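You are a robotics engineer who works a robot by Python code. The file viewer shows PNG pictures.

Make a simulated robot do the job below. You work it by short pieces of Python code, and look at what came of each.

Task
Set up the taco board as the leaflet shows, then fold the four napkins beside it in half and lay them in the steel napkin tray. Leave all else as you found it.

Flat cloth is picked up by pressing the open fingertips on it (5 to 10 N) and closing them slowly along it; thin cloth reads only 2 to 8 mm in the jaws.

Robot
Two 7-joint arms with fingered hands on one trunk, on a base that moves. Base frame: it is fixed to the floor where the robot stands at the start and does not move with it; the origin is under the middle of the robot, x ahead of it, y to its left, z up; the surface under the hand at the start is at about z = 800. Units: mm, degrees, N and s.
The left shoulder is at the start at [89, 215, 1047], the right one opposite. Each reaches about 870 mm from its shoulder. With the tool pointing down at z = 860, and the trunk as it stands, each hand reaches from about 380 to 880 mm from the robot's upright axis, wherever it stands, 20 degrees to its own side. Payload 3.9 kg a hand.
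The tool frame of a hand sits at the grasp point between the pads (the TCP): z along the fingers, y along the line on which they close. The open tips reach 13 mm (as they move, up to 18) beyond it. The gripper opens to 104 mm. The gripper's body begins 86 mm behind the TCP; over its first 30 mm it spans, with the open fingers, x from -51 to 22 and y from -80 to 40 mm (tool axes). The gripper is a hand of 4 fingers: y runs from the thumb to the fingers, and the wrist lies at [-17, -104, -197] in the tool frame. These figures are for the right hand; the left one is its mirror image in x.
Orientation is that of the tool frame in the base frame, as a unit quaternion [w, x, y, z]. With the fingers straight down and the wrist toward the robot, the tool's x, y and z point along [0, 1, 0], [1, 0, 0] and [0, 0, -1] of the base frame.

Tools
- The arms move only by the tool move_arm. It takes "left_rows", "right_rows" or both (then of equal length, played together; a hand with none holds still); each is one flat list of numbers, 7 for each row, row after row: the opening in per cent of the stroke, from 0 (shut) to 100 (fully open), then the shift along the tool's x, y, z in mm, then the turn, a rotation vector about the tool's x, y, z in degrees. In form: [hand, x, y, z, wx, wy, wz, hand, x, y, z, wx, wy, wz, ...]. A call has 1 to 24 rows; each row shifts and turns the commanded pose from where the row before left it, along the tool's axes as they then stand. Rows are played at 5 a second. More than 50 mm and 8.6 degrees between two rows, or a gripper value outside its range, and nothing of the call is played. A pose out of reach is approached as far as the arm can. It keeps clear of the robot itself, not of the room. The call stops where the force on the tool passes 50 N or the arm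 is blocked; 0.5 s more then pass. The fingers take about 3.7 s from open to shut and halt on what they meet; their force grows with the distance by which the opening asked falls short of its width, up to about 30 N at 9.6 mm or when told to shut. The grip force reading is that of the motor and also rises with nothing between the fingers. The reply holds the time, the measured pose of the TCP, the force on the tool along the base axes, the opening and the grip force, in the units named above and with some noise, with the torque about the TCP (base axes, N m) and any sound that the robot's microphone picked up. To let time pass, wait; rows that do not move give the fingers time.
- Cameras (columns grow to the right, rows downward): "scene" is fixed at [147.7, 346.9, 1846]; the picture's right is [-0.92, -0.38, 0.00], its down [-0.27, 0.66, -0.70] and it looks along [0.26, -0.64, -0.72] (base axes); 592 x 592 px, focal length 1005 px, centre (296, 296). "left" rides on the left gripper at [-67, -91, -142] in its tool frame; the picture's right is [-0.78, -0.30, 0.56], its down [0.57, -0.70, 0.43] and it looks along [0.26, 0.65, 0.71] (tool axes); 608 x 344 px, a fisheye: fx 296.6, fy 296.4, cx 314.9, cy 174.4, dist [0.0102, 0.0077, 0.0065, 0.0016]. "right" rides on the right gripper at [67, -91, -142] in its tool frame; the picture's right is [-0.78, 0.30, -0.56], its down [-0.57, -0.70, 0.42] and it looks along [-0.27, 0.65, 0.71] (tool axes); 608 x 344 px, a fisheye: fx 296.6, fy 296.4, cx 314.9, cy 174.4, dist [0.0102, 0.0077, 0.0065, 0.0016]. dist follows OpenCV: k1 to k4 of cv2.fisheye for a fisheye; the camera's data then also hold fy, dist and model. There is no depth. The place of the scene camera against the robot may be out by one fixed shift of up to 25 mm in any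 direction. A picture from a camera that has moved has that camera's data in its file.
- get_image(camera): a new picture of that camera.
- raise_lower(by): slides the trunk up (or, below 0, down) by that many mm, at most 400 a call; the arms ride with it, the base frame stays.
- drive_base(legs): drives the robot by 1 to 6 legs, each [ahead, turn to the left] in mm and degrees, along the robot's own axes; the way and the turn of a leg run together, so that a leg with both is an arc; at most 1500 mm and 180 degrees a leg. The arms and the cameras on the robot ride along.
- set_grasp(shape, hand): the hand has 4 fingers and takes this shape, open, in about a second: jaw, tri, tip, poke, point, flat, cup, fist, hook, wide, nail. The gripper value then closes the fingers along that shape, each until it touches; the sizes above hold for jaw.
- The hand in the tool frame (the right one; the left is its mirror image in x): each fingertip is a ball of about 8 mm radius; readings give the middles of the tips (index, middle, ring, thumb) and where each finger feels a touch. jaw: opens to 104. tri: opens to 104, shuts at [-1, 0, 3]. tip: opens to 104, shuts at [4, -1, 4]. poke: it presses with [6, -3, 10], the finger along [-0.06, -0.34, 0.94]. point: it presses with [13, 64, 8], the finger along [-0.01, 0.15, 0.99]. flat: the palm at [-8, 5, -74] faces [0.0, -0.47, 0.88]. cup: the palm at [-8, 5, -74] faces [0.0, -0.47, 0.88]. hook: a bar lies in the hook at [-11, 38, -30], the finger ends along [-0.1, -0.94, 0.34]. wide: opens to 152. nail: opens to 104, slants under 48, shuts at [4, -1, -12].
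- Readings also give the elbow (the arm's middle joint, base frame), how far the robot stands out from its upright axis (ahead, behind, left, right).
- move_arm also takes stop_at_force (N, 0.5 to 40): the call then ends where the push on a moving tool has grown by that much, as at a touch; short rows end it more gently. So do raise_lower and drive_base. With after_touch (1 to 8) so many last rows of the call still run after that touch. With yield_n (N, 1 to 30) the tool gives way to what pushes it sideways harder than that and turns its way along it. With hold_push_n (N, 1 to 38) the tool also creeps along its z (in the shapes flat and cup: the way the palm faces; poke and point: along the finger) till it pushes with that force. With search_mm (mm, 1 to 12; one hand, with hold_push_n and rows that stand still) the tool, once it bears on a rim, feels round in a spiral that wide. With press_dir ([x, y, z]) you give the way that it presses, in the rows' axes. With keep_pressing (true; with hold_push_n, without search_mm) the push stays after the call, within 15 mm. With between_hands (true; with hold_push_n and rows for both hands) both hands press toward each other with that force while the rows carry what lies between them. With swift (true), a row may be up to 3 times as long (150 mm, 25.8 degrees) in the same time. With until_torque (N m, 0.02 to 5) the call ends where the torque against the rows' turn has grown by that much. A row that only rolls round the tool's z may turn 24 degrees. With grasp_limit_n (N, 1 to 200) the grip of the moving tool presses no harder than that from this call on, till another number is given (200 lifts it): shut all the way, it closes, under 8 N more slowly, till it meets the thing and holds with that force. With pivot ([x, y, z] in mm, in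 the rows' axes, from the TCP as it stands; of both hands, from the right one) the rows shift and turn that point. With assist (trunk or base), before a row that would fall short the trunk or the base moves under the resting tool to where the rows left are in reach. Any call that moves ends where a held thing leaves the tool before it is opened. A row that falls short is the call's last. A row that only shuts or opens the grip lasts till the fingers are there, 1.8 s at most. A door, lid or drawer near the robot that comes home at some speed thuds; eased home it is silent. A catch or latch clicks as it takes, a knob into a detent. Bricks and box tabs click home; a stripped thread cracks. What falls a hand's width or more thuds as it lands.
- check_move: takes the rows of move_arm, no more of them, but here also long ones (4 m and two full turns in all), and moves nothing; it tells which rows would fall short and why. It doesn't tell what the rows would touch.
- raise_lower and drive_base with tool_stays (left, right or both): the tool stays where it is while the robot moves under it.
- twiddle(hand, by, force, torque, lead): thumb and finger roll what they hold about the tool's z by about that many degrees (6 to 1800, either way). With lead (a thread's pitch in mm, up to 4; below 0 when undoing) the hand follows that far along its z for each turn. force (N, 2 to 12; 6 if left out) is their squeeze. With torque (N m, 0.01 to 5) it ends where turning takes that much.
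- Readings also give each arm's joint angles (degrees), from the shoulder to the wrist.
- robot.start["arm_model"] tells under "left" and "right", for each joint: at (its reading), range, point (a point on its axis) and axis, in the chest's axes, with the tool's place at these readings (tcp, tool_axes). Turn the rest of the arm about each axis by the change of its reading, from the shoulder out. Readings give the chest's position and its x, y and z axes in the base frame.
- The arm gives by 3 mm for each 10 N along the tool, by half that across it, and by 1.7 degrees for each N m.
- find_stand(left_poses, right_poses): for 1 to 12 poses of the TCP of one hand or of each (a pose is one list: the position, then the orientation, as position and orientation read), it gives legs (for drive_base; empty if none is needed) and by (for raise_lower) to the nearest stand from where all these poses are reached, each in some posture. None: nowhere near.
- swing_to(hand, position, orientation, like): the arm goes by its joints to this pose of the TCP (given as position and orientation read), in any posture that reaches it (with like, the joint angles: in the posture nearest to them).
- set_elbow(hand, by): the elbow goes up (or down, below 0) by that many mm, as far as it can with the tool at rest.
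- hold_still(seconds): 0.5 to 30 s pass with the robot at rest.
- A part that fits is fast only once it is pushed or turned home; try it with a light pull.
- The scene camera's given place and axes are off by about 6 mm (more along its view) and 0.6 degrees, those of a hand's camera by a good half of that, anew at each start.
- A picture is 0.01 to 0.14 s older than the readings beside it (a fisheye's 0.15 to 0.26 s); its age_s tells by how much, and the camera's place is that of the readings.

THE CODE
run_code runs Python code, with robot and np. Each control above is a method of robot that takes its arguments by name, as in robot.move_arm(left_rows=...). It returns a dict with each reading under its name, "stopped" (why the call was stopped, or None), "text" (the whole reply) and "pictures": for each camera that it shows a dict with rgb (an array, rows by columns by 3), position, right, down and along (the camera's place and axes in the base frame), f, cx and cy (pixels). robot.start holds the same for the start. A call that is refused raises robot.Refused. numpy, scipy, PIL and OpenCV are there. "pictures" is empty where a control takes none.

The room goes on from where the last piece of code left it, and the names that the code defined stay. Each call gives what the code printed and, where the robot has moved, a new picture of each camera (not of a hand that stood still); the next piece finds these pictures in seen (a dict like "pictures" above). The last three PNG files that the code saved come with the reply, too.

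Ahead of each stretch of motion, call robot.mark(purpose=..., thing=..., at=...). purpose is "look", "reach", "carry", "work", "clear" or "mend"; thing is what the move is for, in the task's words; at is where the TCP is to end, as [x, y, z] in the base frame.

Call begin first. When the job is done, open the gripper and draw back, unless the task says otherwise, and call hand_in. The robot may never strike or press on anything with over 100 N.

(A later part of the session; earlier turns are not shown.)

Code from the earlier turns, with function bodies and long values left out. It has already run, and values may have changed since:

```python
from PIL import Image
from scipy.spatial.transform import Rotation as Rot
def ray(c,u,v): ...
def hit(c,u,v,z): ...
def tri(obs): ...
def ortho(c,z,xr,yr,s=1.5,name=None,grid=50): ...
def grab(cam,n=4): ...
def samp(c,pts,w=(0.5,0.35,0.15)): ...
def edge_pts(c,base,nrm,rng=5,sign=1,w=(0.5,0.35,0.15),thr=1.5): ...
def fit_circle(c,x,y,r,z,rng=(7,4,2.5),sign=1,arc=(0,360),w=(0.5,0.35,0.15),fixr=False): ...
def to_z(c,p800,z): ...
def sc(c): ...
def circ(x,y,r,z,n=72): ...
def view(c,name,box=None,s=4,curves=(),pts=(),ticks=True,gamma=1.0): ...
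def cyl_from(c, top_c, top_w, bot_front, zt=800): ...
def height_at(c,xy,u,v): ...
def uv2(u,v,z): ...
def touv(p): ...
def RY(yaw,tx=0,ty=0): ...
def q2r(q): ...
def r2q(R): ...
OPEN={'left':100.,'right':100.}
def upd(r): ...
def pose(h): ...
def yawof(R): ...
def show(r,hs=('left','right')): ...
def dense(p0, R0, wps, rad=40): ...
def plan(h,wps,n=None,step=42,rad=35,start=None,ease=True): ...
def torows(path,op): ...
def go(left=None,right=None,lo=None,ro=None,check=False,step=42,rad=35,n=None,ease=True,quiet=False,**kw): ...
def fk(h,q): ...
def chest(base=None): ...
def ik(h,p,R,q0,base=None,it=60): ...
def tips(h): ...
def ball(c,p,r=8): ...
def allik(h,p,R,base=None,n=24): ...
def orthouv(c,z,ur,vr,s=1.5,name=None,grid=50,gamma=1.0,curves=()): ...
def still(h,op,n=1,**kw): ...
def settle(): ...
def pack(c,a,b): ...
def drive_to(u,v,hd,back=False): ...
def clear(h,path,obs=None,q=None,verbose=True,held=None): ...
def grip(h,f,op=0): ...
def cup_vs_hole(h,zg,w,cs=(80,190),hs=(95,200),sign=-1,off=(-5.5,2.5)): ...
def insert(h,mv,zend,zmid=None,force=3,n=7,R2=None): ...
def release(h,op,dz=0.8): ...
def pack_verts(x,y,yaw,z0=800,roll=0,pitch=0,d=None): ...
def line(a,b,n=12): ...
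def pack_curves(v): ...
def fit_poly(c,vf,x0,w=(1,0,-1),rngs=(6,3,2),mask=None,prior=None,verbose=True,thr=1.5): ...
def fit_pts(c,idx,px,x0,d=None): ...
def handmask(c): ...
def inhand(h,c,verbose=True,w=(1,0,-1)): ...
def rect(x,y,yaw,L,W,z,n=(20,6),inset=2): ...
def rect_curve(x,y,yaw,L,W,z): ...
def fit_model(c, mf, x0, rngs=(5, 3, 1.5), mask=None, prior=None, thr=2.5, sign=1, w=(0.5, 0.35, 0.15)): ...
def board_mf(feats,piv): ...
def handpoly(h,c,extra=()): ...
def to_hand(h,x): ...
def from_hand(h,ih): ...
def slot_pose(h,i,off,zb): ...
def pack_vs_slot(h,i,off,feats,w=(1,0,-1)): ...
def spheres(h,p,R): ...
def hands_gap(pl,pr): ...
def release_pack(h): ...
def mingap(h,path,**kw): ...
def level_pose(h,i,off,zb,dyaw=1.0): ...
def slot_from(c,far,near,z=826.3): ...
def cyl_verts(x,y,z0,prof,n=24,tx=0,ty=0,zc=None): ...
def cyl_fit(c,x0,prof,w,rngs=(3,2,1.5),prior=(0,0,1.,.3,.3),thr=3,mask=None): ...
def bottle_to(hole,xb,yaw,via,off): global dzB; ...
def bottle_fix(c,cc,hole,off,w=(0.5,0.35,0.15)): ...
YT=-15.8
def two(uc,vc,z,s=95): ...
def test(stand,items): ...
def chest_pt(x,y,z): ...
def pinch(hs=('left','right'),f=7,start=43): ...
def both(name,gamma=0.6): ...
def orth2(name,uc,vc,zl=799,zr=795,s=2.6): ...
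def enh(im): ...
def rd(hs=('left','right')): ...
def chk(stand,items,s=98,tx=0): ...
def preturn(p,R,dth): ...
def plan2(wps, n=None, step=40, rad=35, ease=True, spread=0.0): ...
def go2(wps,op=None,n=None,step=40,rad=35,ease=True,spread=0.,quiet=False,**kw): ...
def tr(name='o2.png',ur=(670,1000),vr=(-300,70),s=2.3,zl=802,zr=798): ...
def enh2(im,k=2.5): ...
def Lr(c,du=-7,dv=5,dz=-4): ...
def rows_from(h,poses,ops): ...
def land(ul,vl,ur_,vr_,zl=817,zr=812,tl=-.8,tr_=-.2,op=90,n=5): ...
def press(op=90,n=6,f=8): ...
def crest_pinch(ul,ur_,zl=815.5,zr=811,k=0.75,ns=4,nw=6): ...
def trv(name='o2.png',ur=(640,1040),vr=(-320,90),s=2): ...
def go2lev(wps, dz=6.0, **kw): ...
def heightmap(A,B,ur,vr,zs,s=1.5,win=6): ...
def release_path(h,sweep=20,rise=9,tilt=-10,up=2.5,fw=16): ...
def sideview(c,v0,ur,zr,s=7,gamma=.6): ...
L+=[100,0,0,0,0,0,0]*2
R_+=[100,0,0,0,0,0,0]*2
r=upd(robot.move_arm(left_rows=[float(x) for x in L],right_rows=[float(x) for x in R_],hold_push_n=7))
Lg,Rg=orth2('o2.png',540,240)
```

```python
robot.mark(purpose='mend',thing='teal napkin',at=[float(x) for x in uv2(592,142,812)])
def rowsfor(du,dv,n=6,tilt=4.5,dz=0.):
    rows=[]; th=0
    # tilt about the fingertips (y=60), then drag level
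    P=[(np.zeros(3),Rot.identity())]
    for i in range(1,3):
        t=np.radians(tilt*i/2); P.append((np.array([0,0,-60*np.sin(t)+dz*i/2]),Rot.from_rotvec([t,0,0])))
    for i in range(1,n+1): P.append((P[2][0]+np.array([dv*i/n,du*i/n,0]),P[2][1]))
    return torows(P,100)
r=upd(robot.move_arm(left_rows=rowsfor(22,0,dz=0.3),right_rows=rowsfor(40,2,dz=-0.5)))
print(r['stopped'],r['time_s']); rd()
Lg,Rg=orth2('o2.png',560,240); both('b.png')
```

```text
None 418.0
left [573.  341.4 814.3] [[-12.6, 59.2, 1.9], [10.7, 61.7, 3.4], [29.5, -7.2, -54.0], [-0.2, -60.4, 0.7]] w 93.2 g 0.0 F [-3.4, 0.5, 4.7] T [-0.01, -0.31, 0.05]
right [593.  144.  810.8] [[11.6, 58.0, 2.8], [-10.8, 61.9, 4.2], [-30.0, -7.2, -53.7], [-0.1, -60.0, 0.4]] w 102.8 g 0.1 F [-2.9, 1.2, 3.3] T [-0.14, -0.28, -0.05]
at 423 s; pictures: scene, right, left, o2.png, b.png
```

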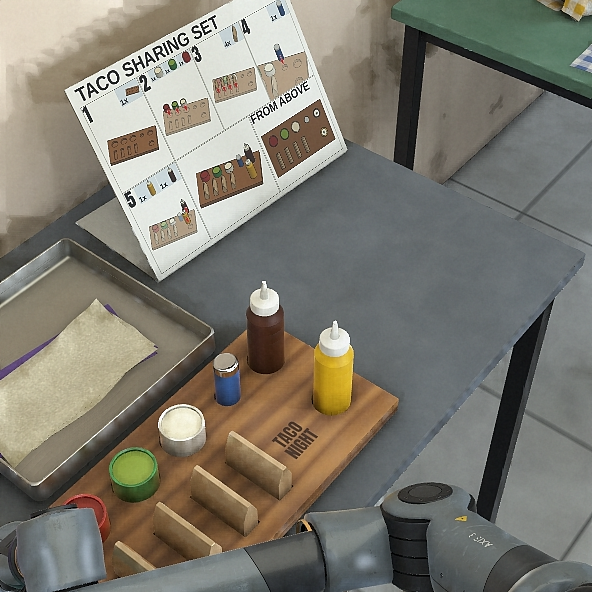

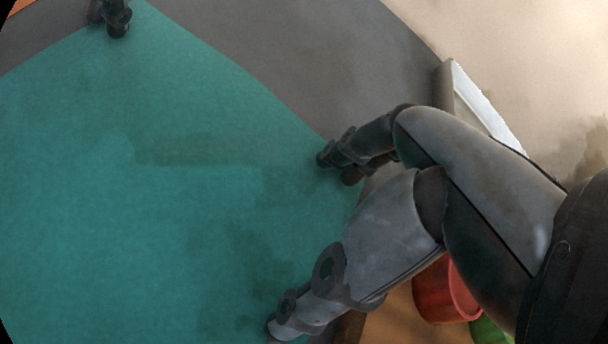

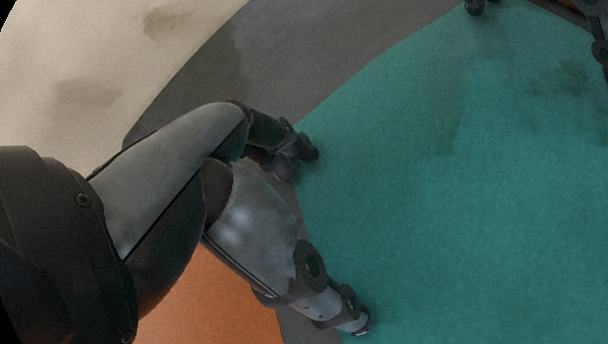

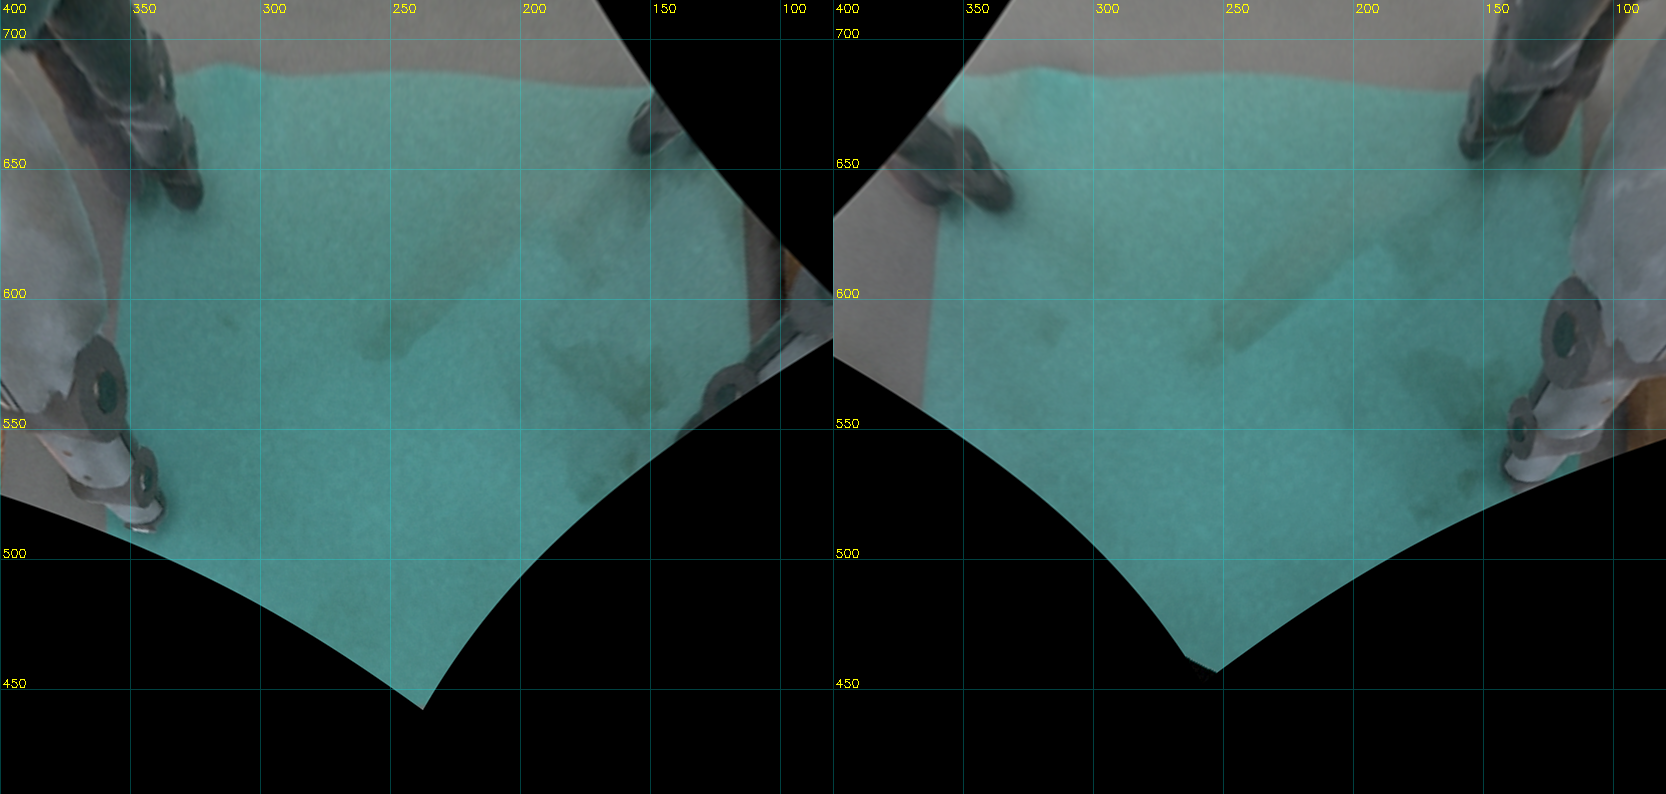

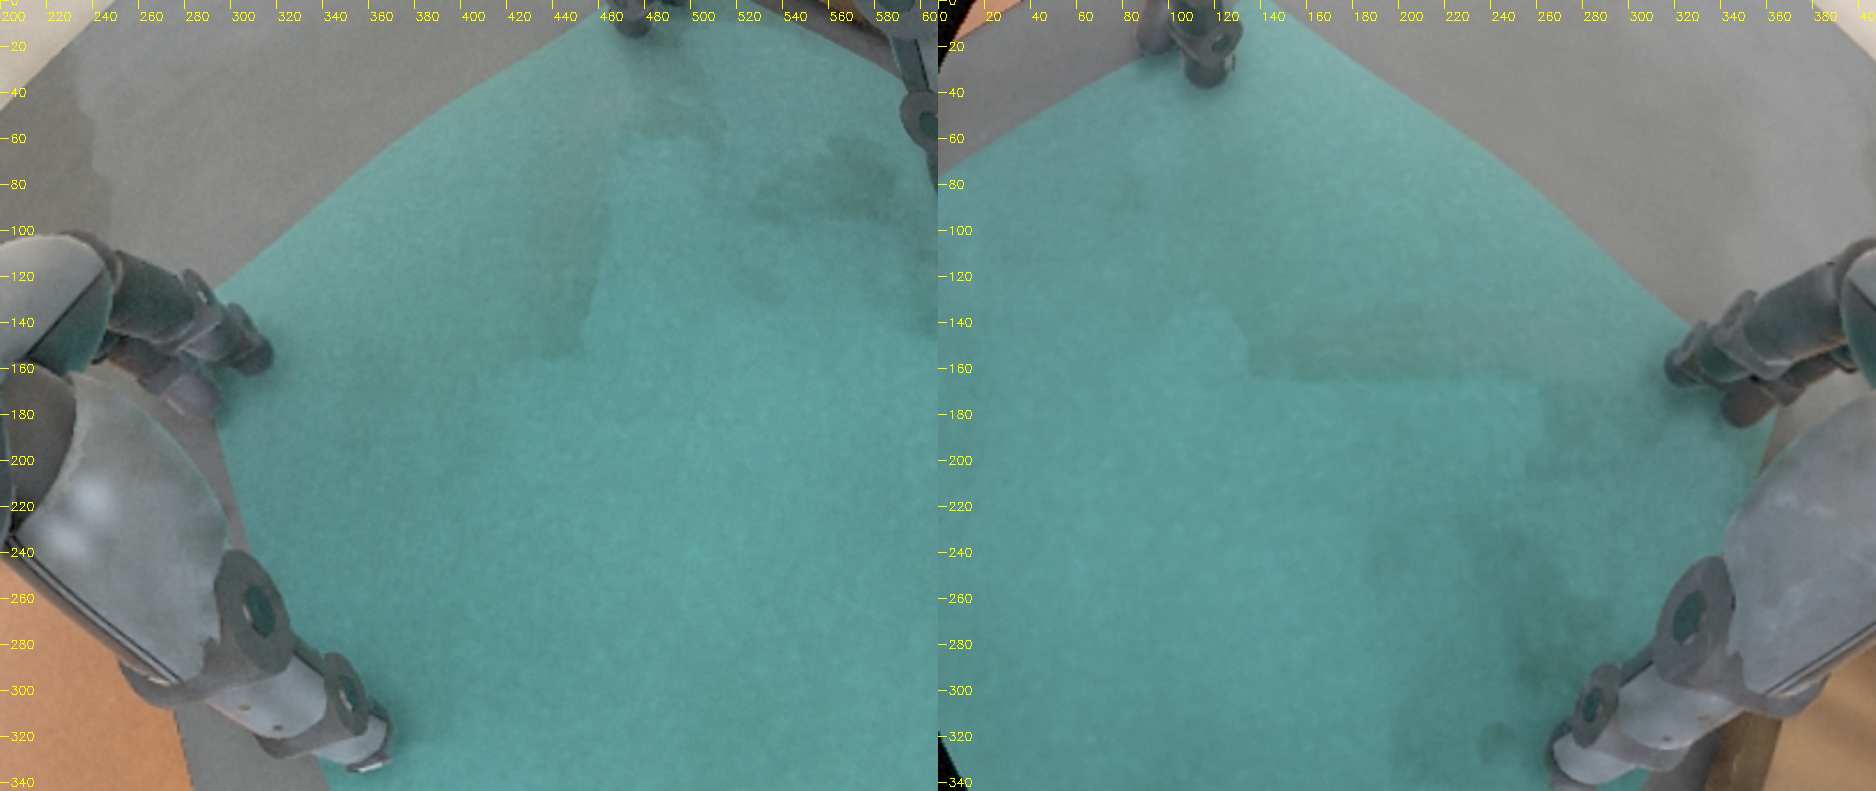

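```python
robot.mark(purpose='reach',thing='teal napkin',at=[float(x) for x in uv2(545,333,818)])
pl,Rl=pose('left'); pr,Rr=pose('right')
go(left=[(pl+[0,0,9],Rl),(uv2(550,334,824),RY(YT,2.5)),(uv2(545,333,819),RY(YT,2.5))],
   right=[(pr+[0,0,9],Rr),(uv2(543,140,820),RY(YT,2.5)),(uv2(537,139,815),RY(YT,2.5))],lo=[100,100,95,90,90,90],ro=[100,100,95,90,90,90],n=6,rad=4,quiet=True)
rd(); Lg,Rg=orth2('o2.png',555,240)
```

```text
left [546.5 333.1 815.4] [[-11.6, 52.5, 5.0], [11.2, 55.5, 4.0], [29.5, -7.2, -54.0], [-0.3, -54.8, 2.0]] w 95.5 g 0.1 F [0.1, 0.8, 0.6] T [-0.04, -0.06, 0.02]
right [538.6 138.2 812.8] [[11.6, 52.8, 5.8], [-11.2, 53.8, 4.1], [-30.0, -7.2, -53.7], [0.7, -55.1, 3.3]] w 93.2 g 0.1 F [-0.4, 0.4, -0.6] T [-0.06, -0.08, -0.03]
at 425 s; pictures: scene, right, left, o2.png
```

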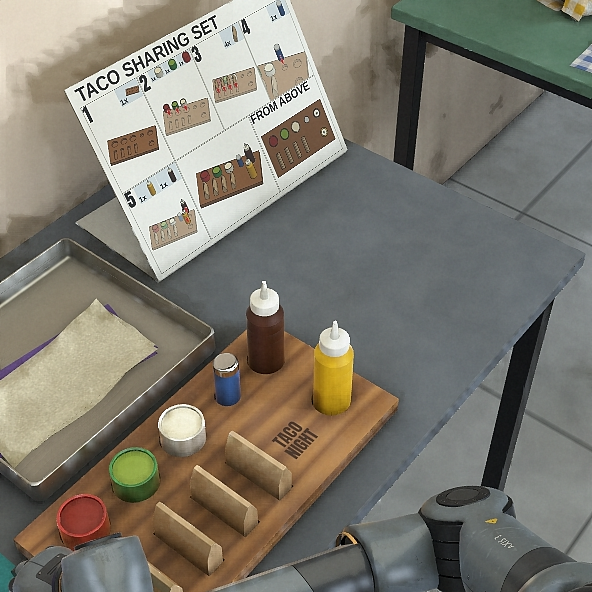

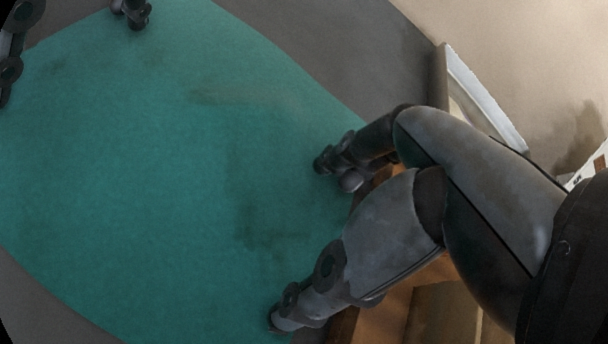

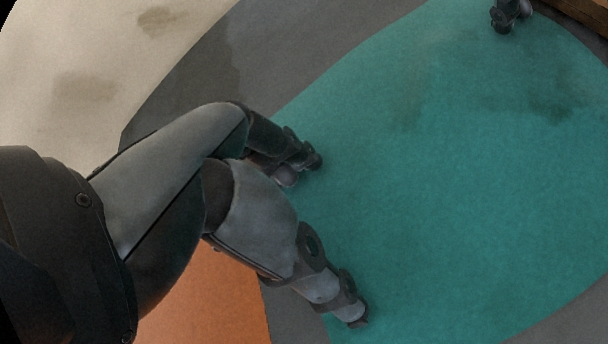

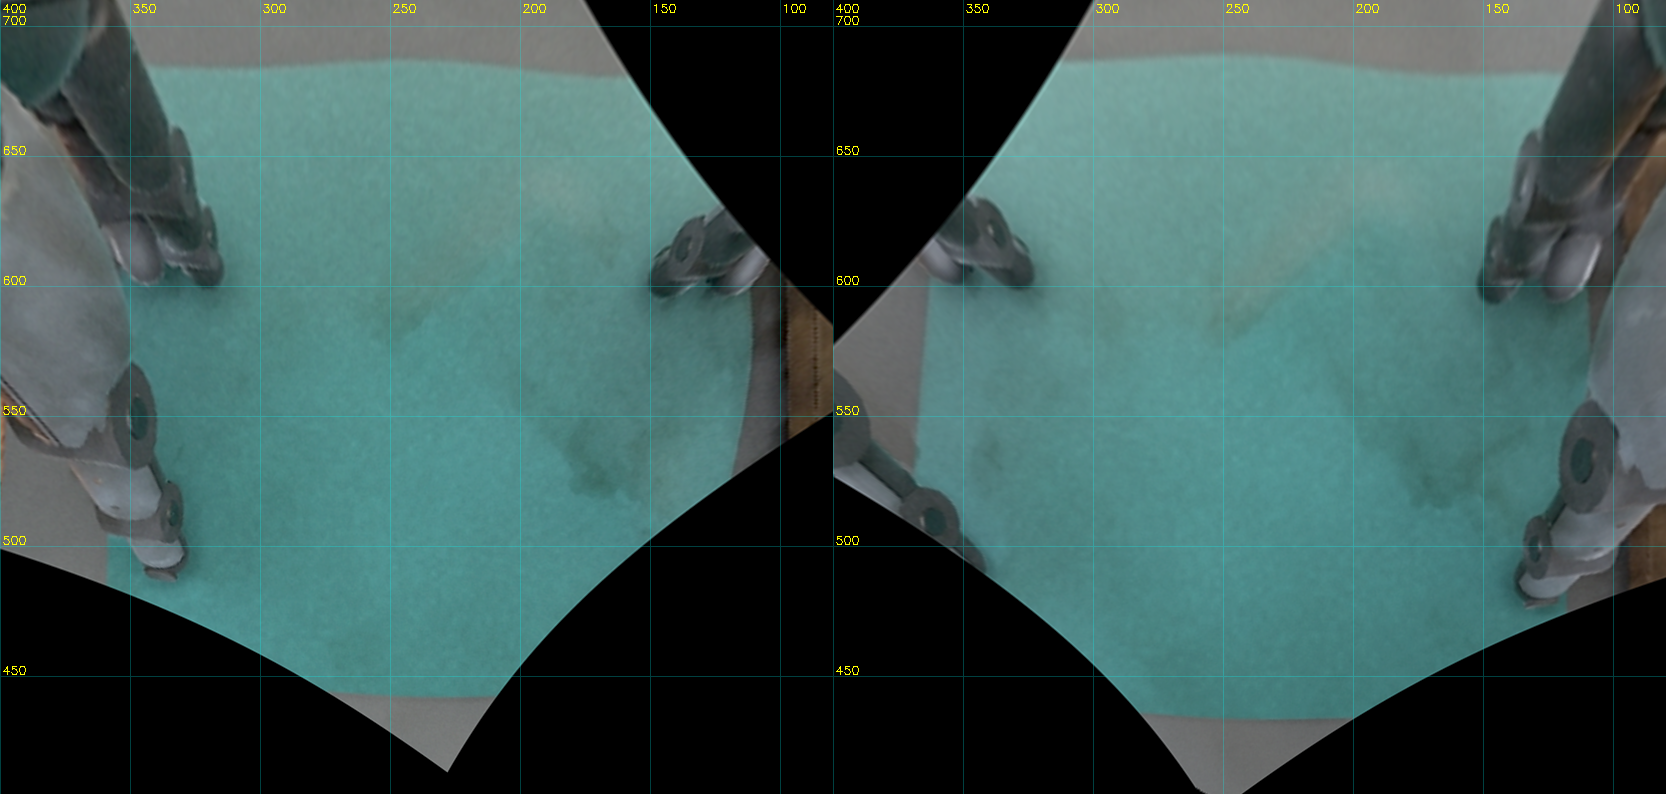

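```python
robot.mark(purpose='work',thing='teal napkin',at=[float(x) for x in uv2(546,333,812)])
r=upd(robot.move_arm(left_rows=[90.,0,0,1.0,0,0,0]*2+[90.,0,0,0,0,0,0]*2,right_rows=[90.,0,0,1.6,0,0,0]*2+[90.,0,0,0,0,0,0]*2,hold_push_n=6)); print(r['stopped']); rd()
rows=[]
for i in range(1,12): rows+=[90.-5*i,0,0,0.14,0,0,0]
r=upd(robot.move_arm(left_rows=rows,right_rows=rows,grasp_limit_n=14)); OPEN['left']=OPEN['right']=35.; print(r['stopped'],r['time_s']); rd()
Lg,Rg=orth2('o2.png',555,240); both('b.png');
```

```text
None
left [546.9 333.2 813.8] [[-11.4, 51.9, 4.9], [10.8, 53.6, 3.7], [29.5, -7.2, -54.0], [-0.3, -54.8, 2.0]] w 94.9 g 0.0 F [0.0, 1.1, 6.2] T [-0.08, -0.37, 0.07]
right [538.  138.8 809.9] [[11.4, 52.4, 5.2], [-11.0, 55.4, 4.2], [-30.0, -7.2, -53.7], [0.7, -55.1, 3.3]] w 93.0 g 0.2 F [-1.6, 0.5, 6.8] T [-0.29, -0.49, -0.1]
stopped in row 11 (left hand): the held thing left the tool; the commanded pose is now the measured one 436.8
left [548.1 332.9 813.9] [[-8.9, 30.5, 4.3], [11.0, 25.5, 4.4], [29.5, -7.2, -54.0], [-0.7, -26.7, 3.0]] w 36.7 g 0.0 F [0.6, 0.3, 1.6] T [-0.02, -0.12, 0.01]
right [540.6 139.5 809.7] [[8.0, 19.2, 3.1], [-10.8, 25.8, 3.8], [-30.0, -7.2, -53.7], [0.0, -26.8, 3.3]] w 34.3 g 0.1 F [0.3, 0.6, 1.0] T [-0.09, -0.11, -0.03]
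at 437 s; pictures: scene, right, left, o2.png, b.png
```

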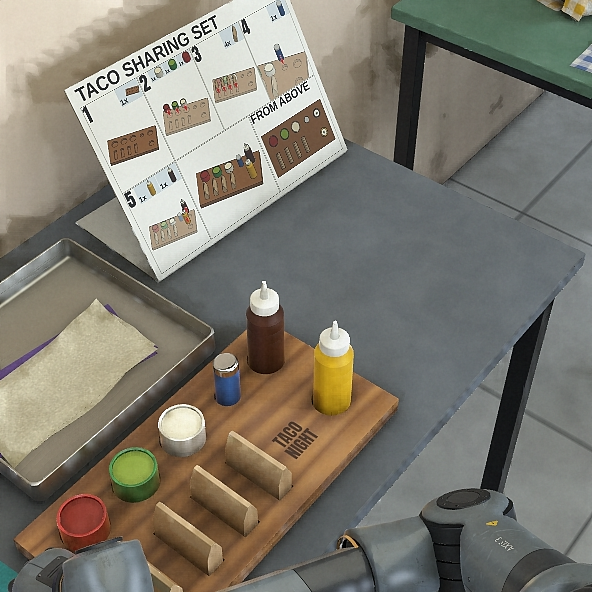

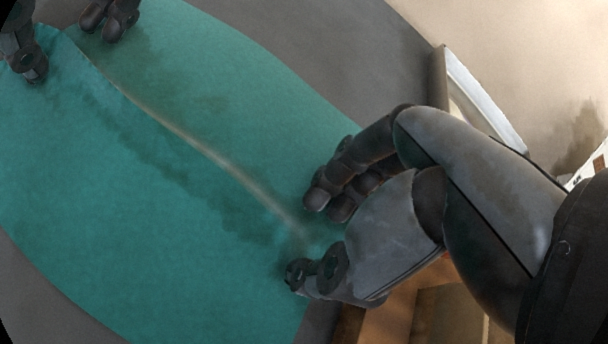

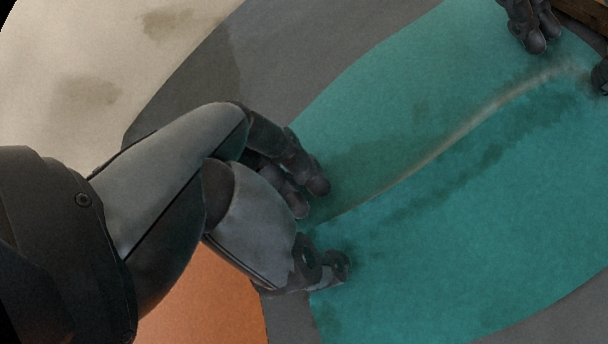

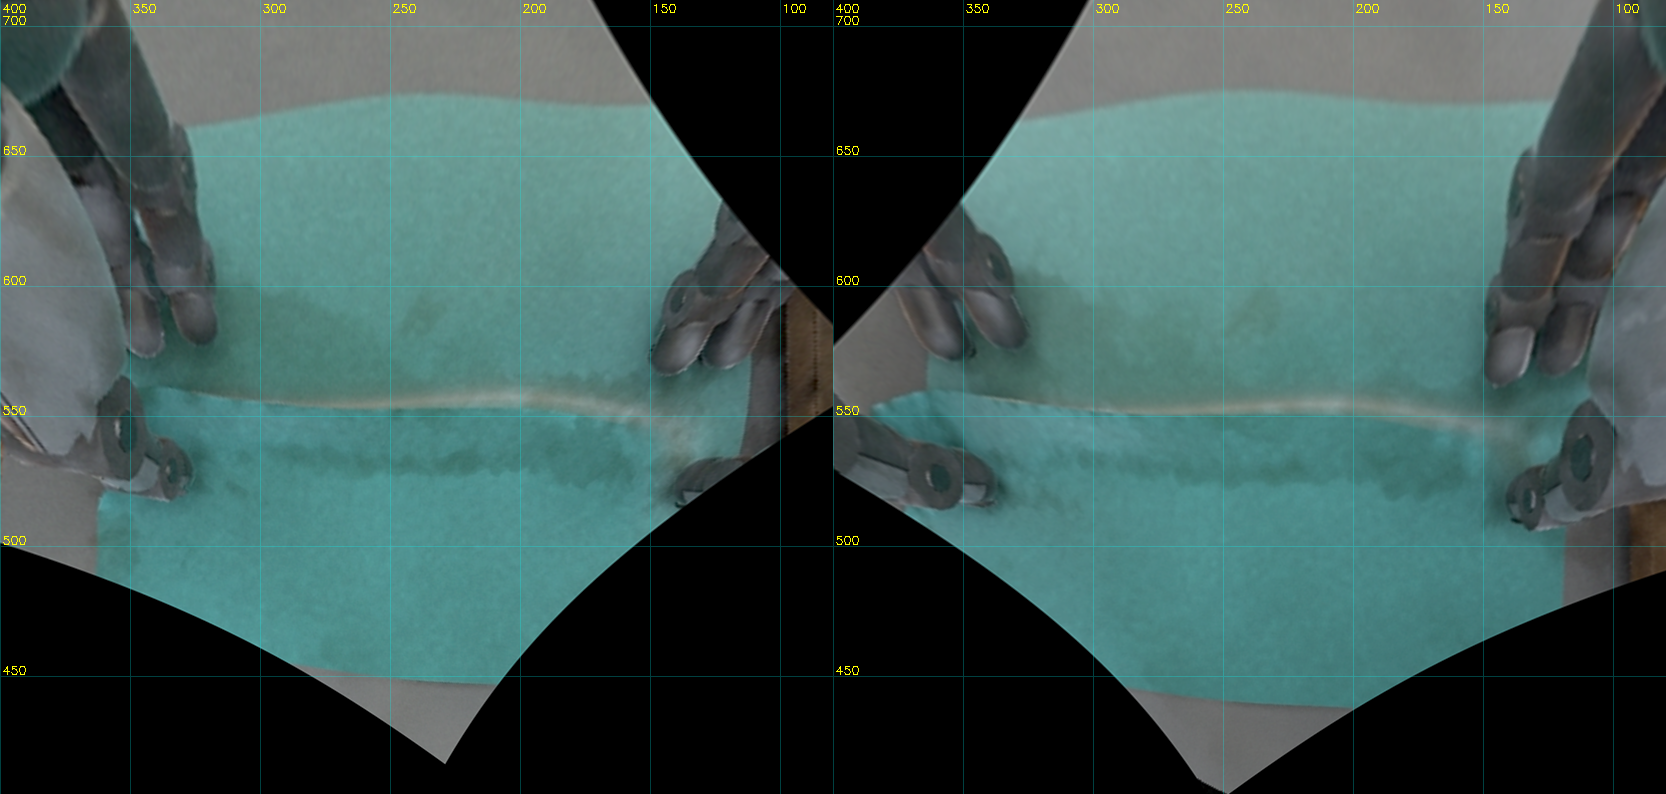

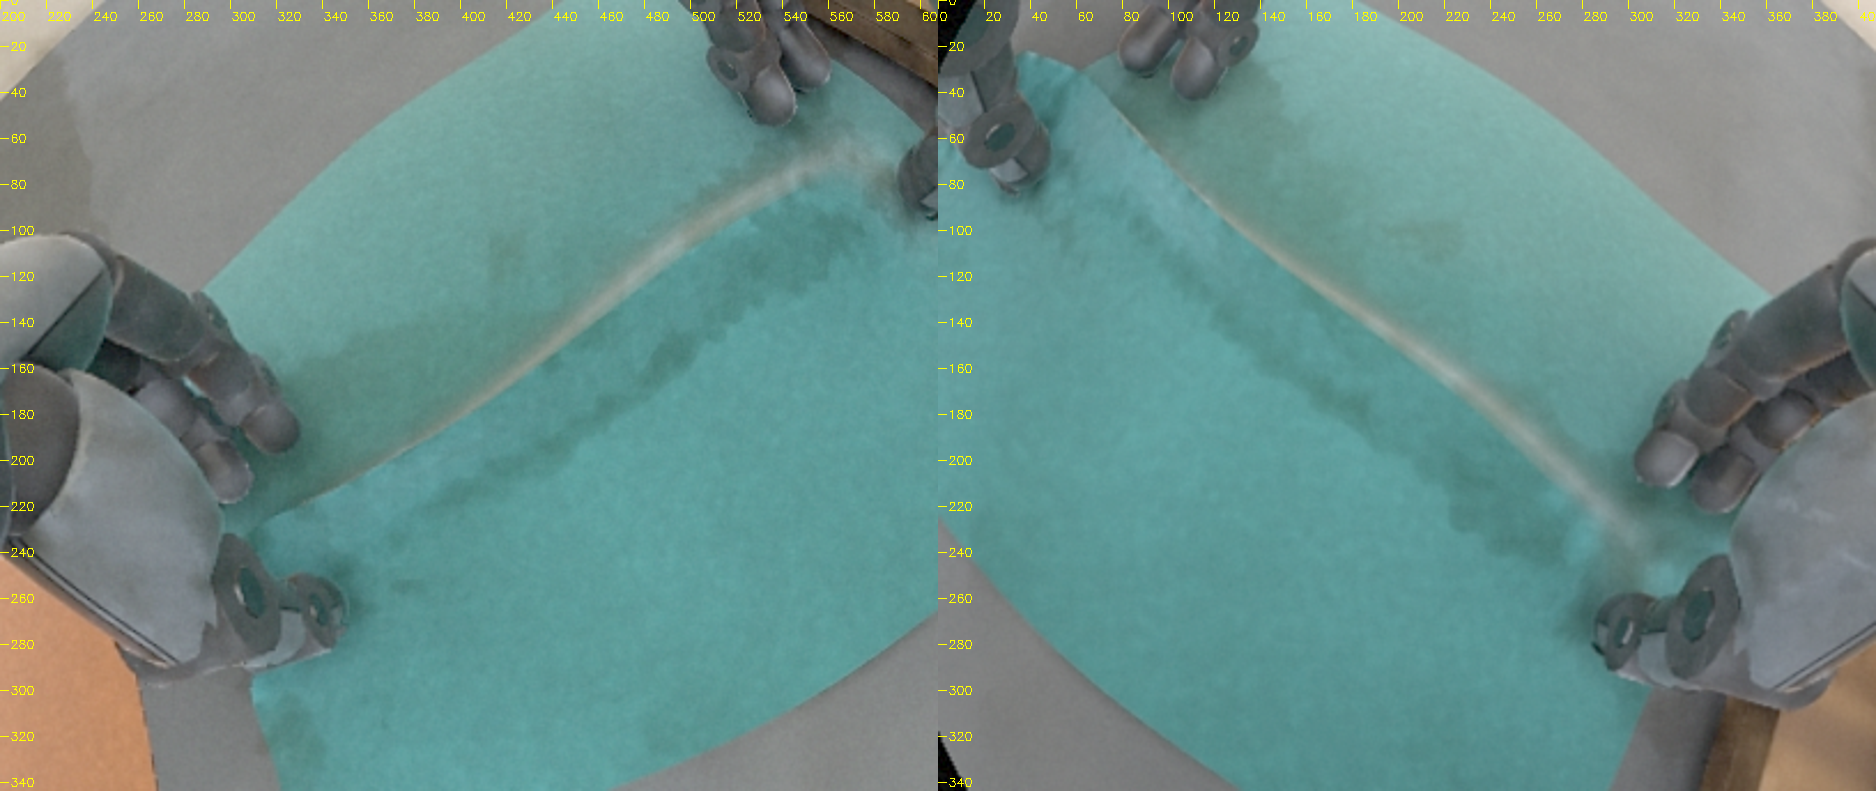

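```python
robot.mark(purpose='mend',thing='teal napkin',at=[float(x) for x in uv2(570,333,814)])
def flat_rows(h,du,dv,z0,z1,n=10,op0=35,op1=90,t1=4.0):
    p,R=pose(h); u,v,z=touv(p); P=[(p,R),(uv2(u,v,z0),RY(YT,3.2))]; O=[op0]
    for i in range(1,n+1):
        t=i/n; P.append((uv2(u+du*t,v+dv*t,z0+(z1-z0)*t),RY(YT,3.2+(t1-3.2)*t))); O.append(op0+(op1-op0)*t)
    return torows(P,O)
r=upd(robot.move_arm(left_rows=flat_rows('left',22,1,812.2,813.8),right_rows=flat_rows('right',15,1,808.2,809.6))); OPEN['left']=OPEN['right']=90.
print(r['stopped'],r['time_s']); rd()
Lg,Rg=orth2('o2.png',570,240); both('b.png');
```

```text
None 439.6
left [568.9 333.7 813.8] [[-12.3, 53.6, 5.5], [10.8, 66.2, 2.7], [29.5, -7.2, -54.0], [-0.2, -55.5, 2.8]] w 94.6 g 0.1 F [-2.4, 0.8, 3.9] T [-0.07, -0.2, 0.03]
right [553.8 140.2 811.2] [[12.0, 55.2, 3.8], [-10.4, 62.7, 2.6], [-30.0, -7.2, -53.7], [0.0, -57.1, 1.7]] w 93.9 g 0.0 F [-4.0, 1.6, 4.6] T [-0.25, -0.37, -0.1]
at 440 s; pictures: scene, right, left, o2.png, b.png
```

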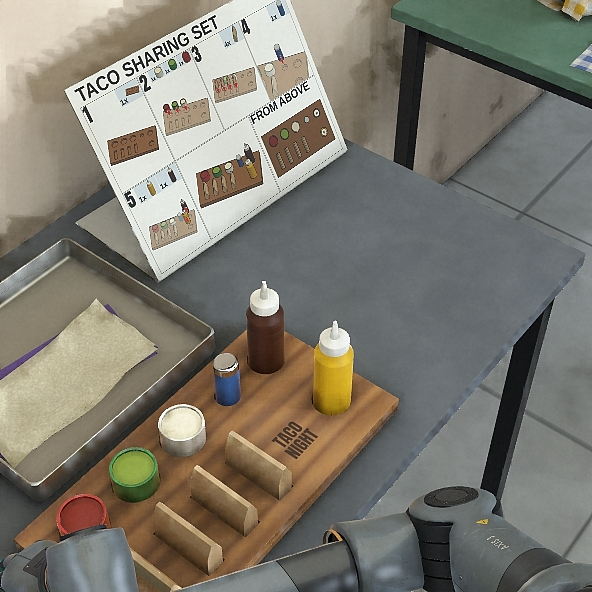

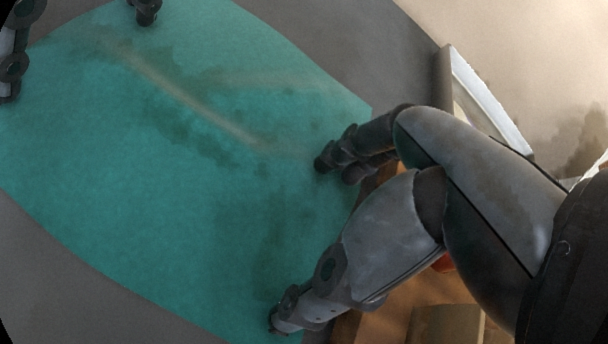

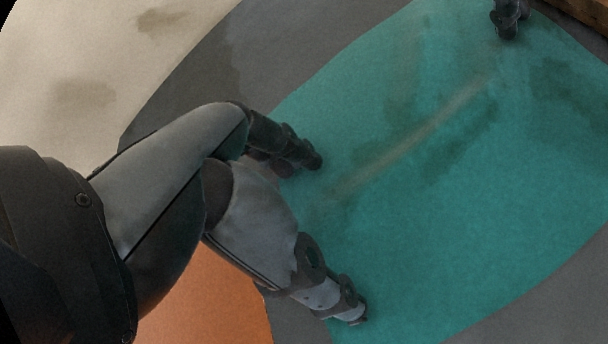

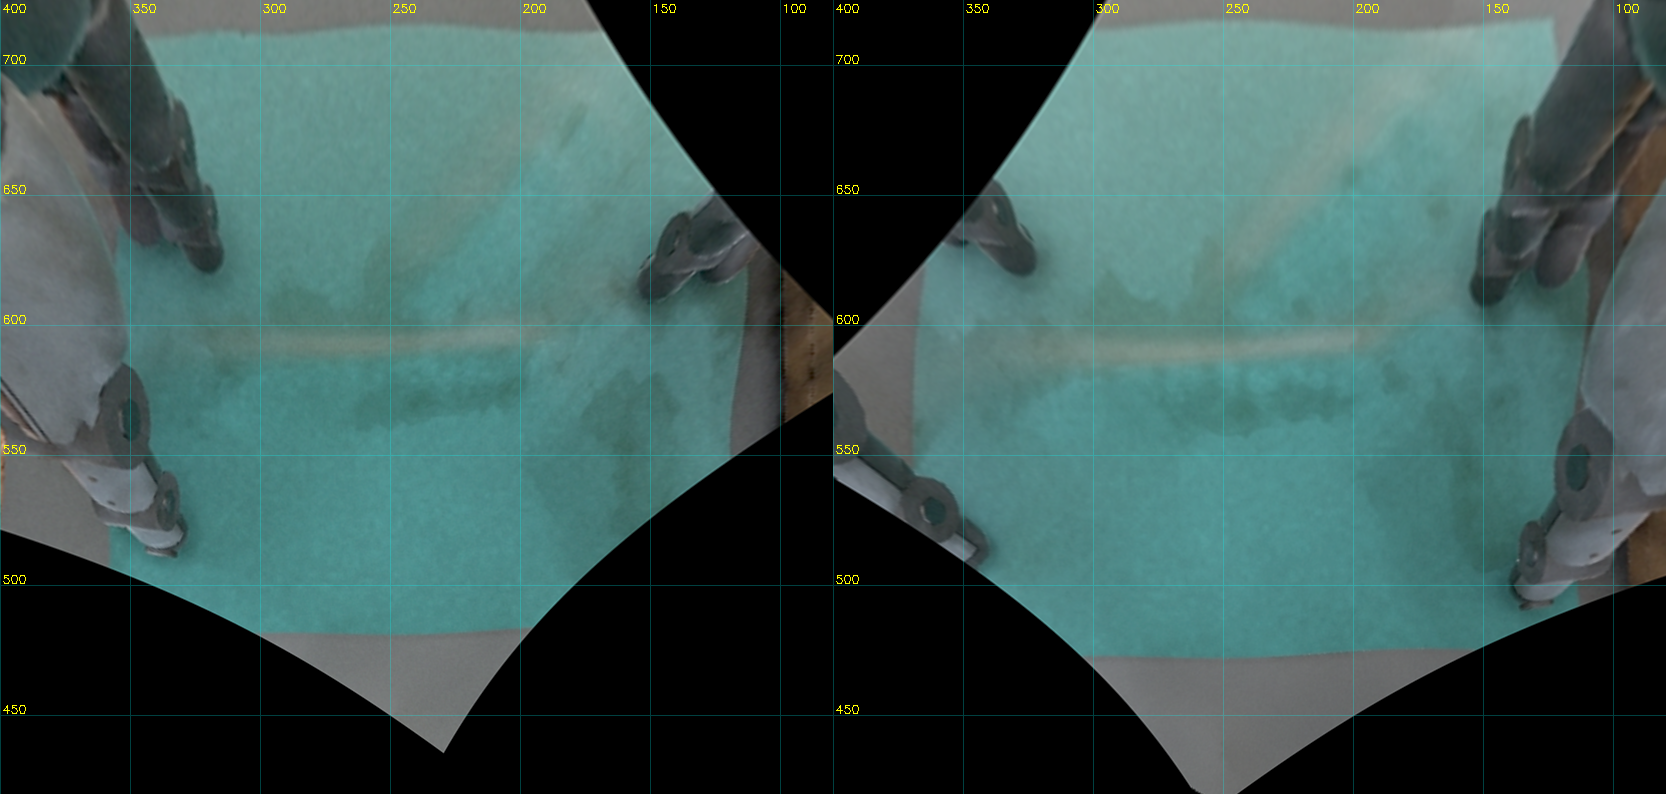

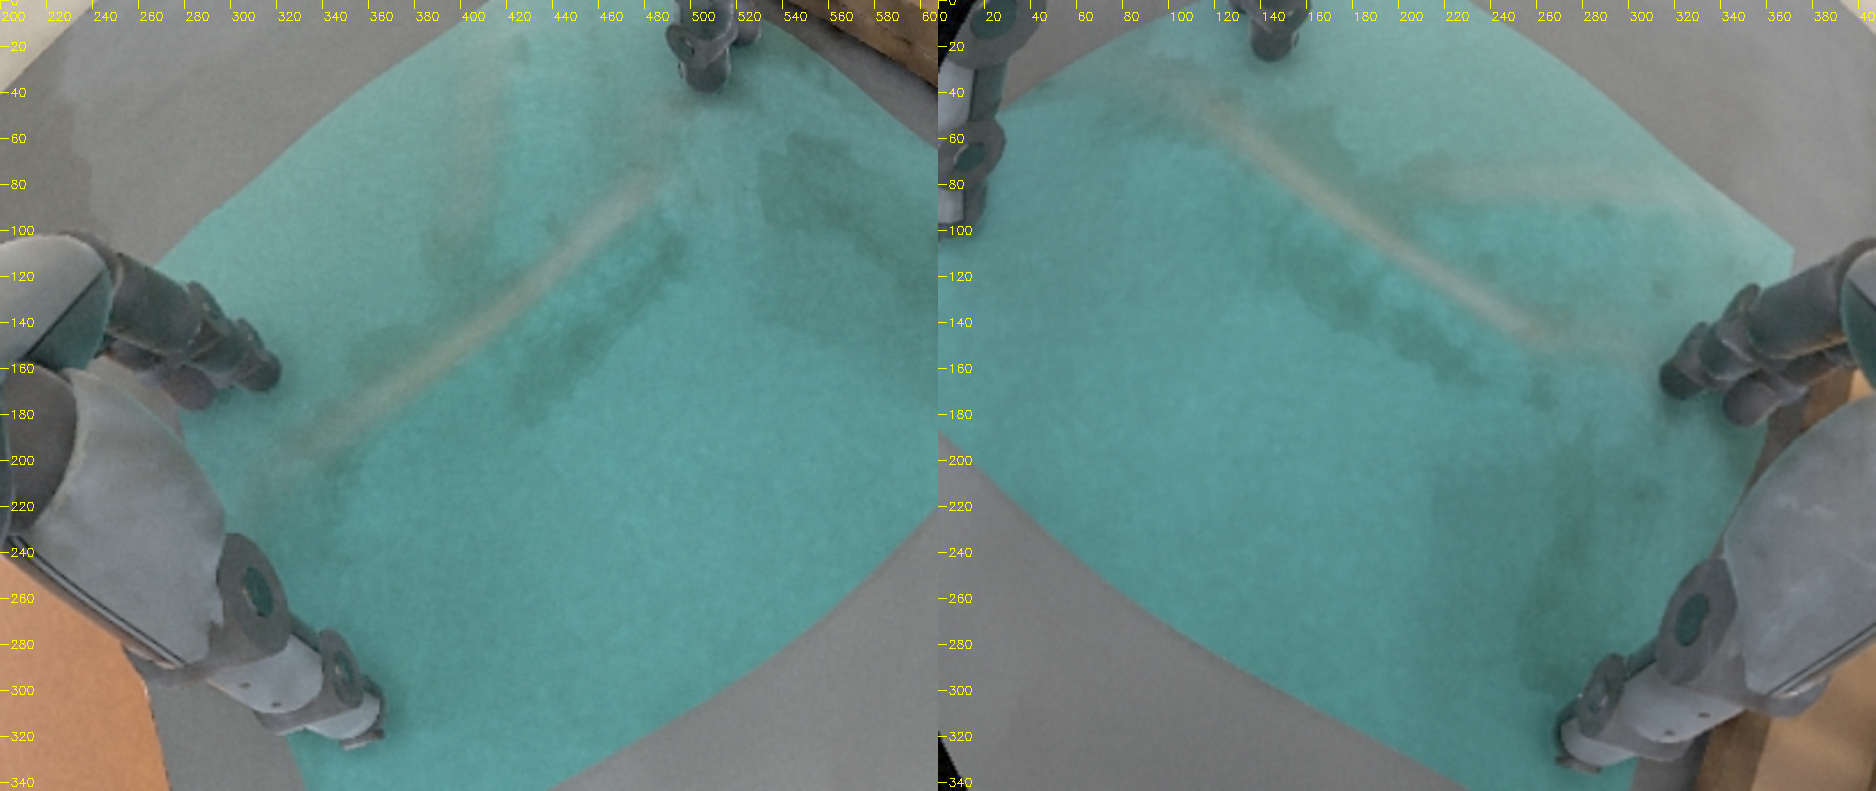

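```python
robot.mark(purpose='mend',thing='teal napkin',at=[float(x) for x in uv2(540,336,813)])
def back_rows(h,zc,z1,du,dv,n=6):
    p,R=pose(h); u,v,z=touv(p); P=[(uv2(u+1,v,zc),RY(YT,4)),(uv2(u+1,v,zc),RY(YT,0)),(uv2(u+1,v,z1),RY(YT,-4))]
    for i in range(1,n+1): t=i/n; P.append((uv2(u+1+du*t,v+dv*t,z1),RY(YT,-4)))
    return torows(P,90)
r=upd(robot.move_arm(left_rows=back_rows('left',813.8,811.7,-30,4),right_rows=back_rows('right',809.6,808.2,-32,-4)))
print(r['stopped'],r['time_s']); rd()
Lg,Rg=orth2('o2.png',570,240); both('b.png');
```

```text
None 441.7
left [541.5 337.7 812.7] [[-11.0, 49.9, 4.8], [10.7, 54.2, 4.4], [29.5, -7.2, -54.0], [0.7, -58.4, 1.3]] w 95.6 g 0.0 F [3.1, -1.6, 4.9] T [0.08, 0.23, 0.06]
right [524.7 135.8 809.6] [[12.1, 53.6, 3.3], [-10.5, 54.5, 4.1], [-30.0, -7.2, -53.7], [0.3, -60.1, 0.5]] w 89.5 g 0.0 F [2.2, 0.5, 4.1] T [0.03, 0.17, -0.09]
at 442 s; pictures: scene, right, left, o2.png, b.png
```

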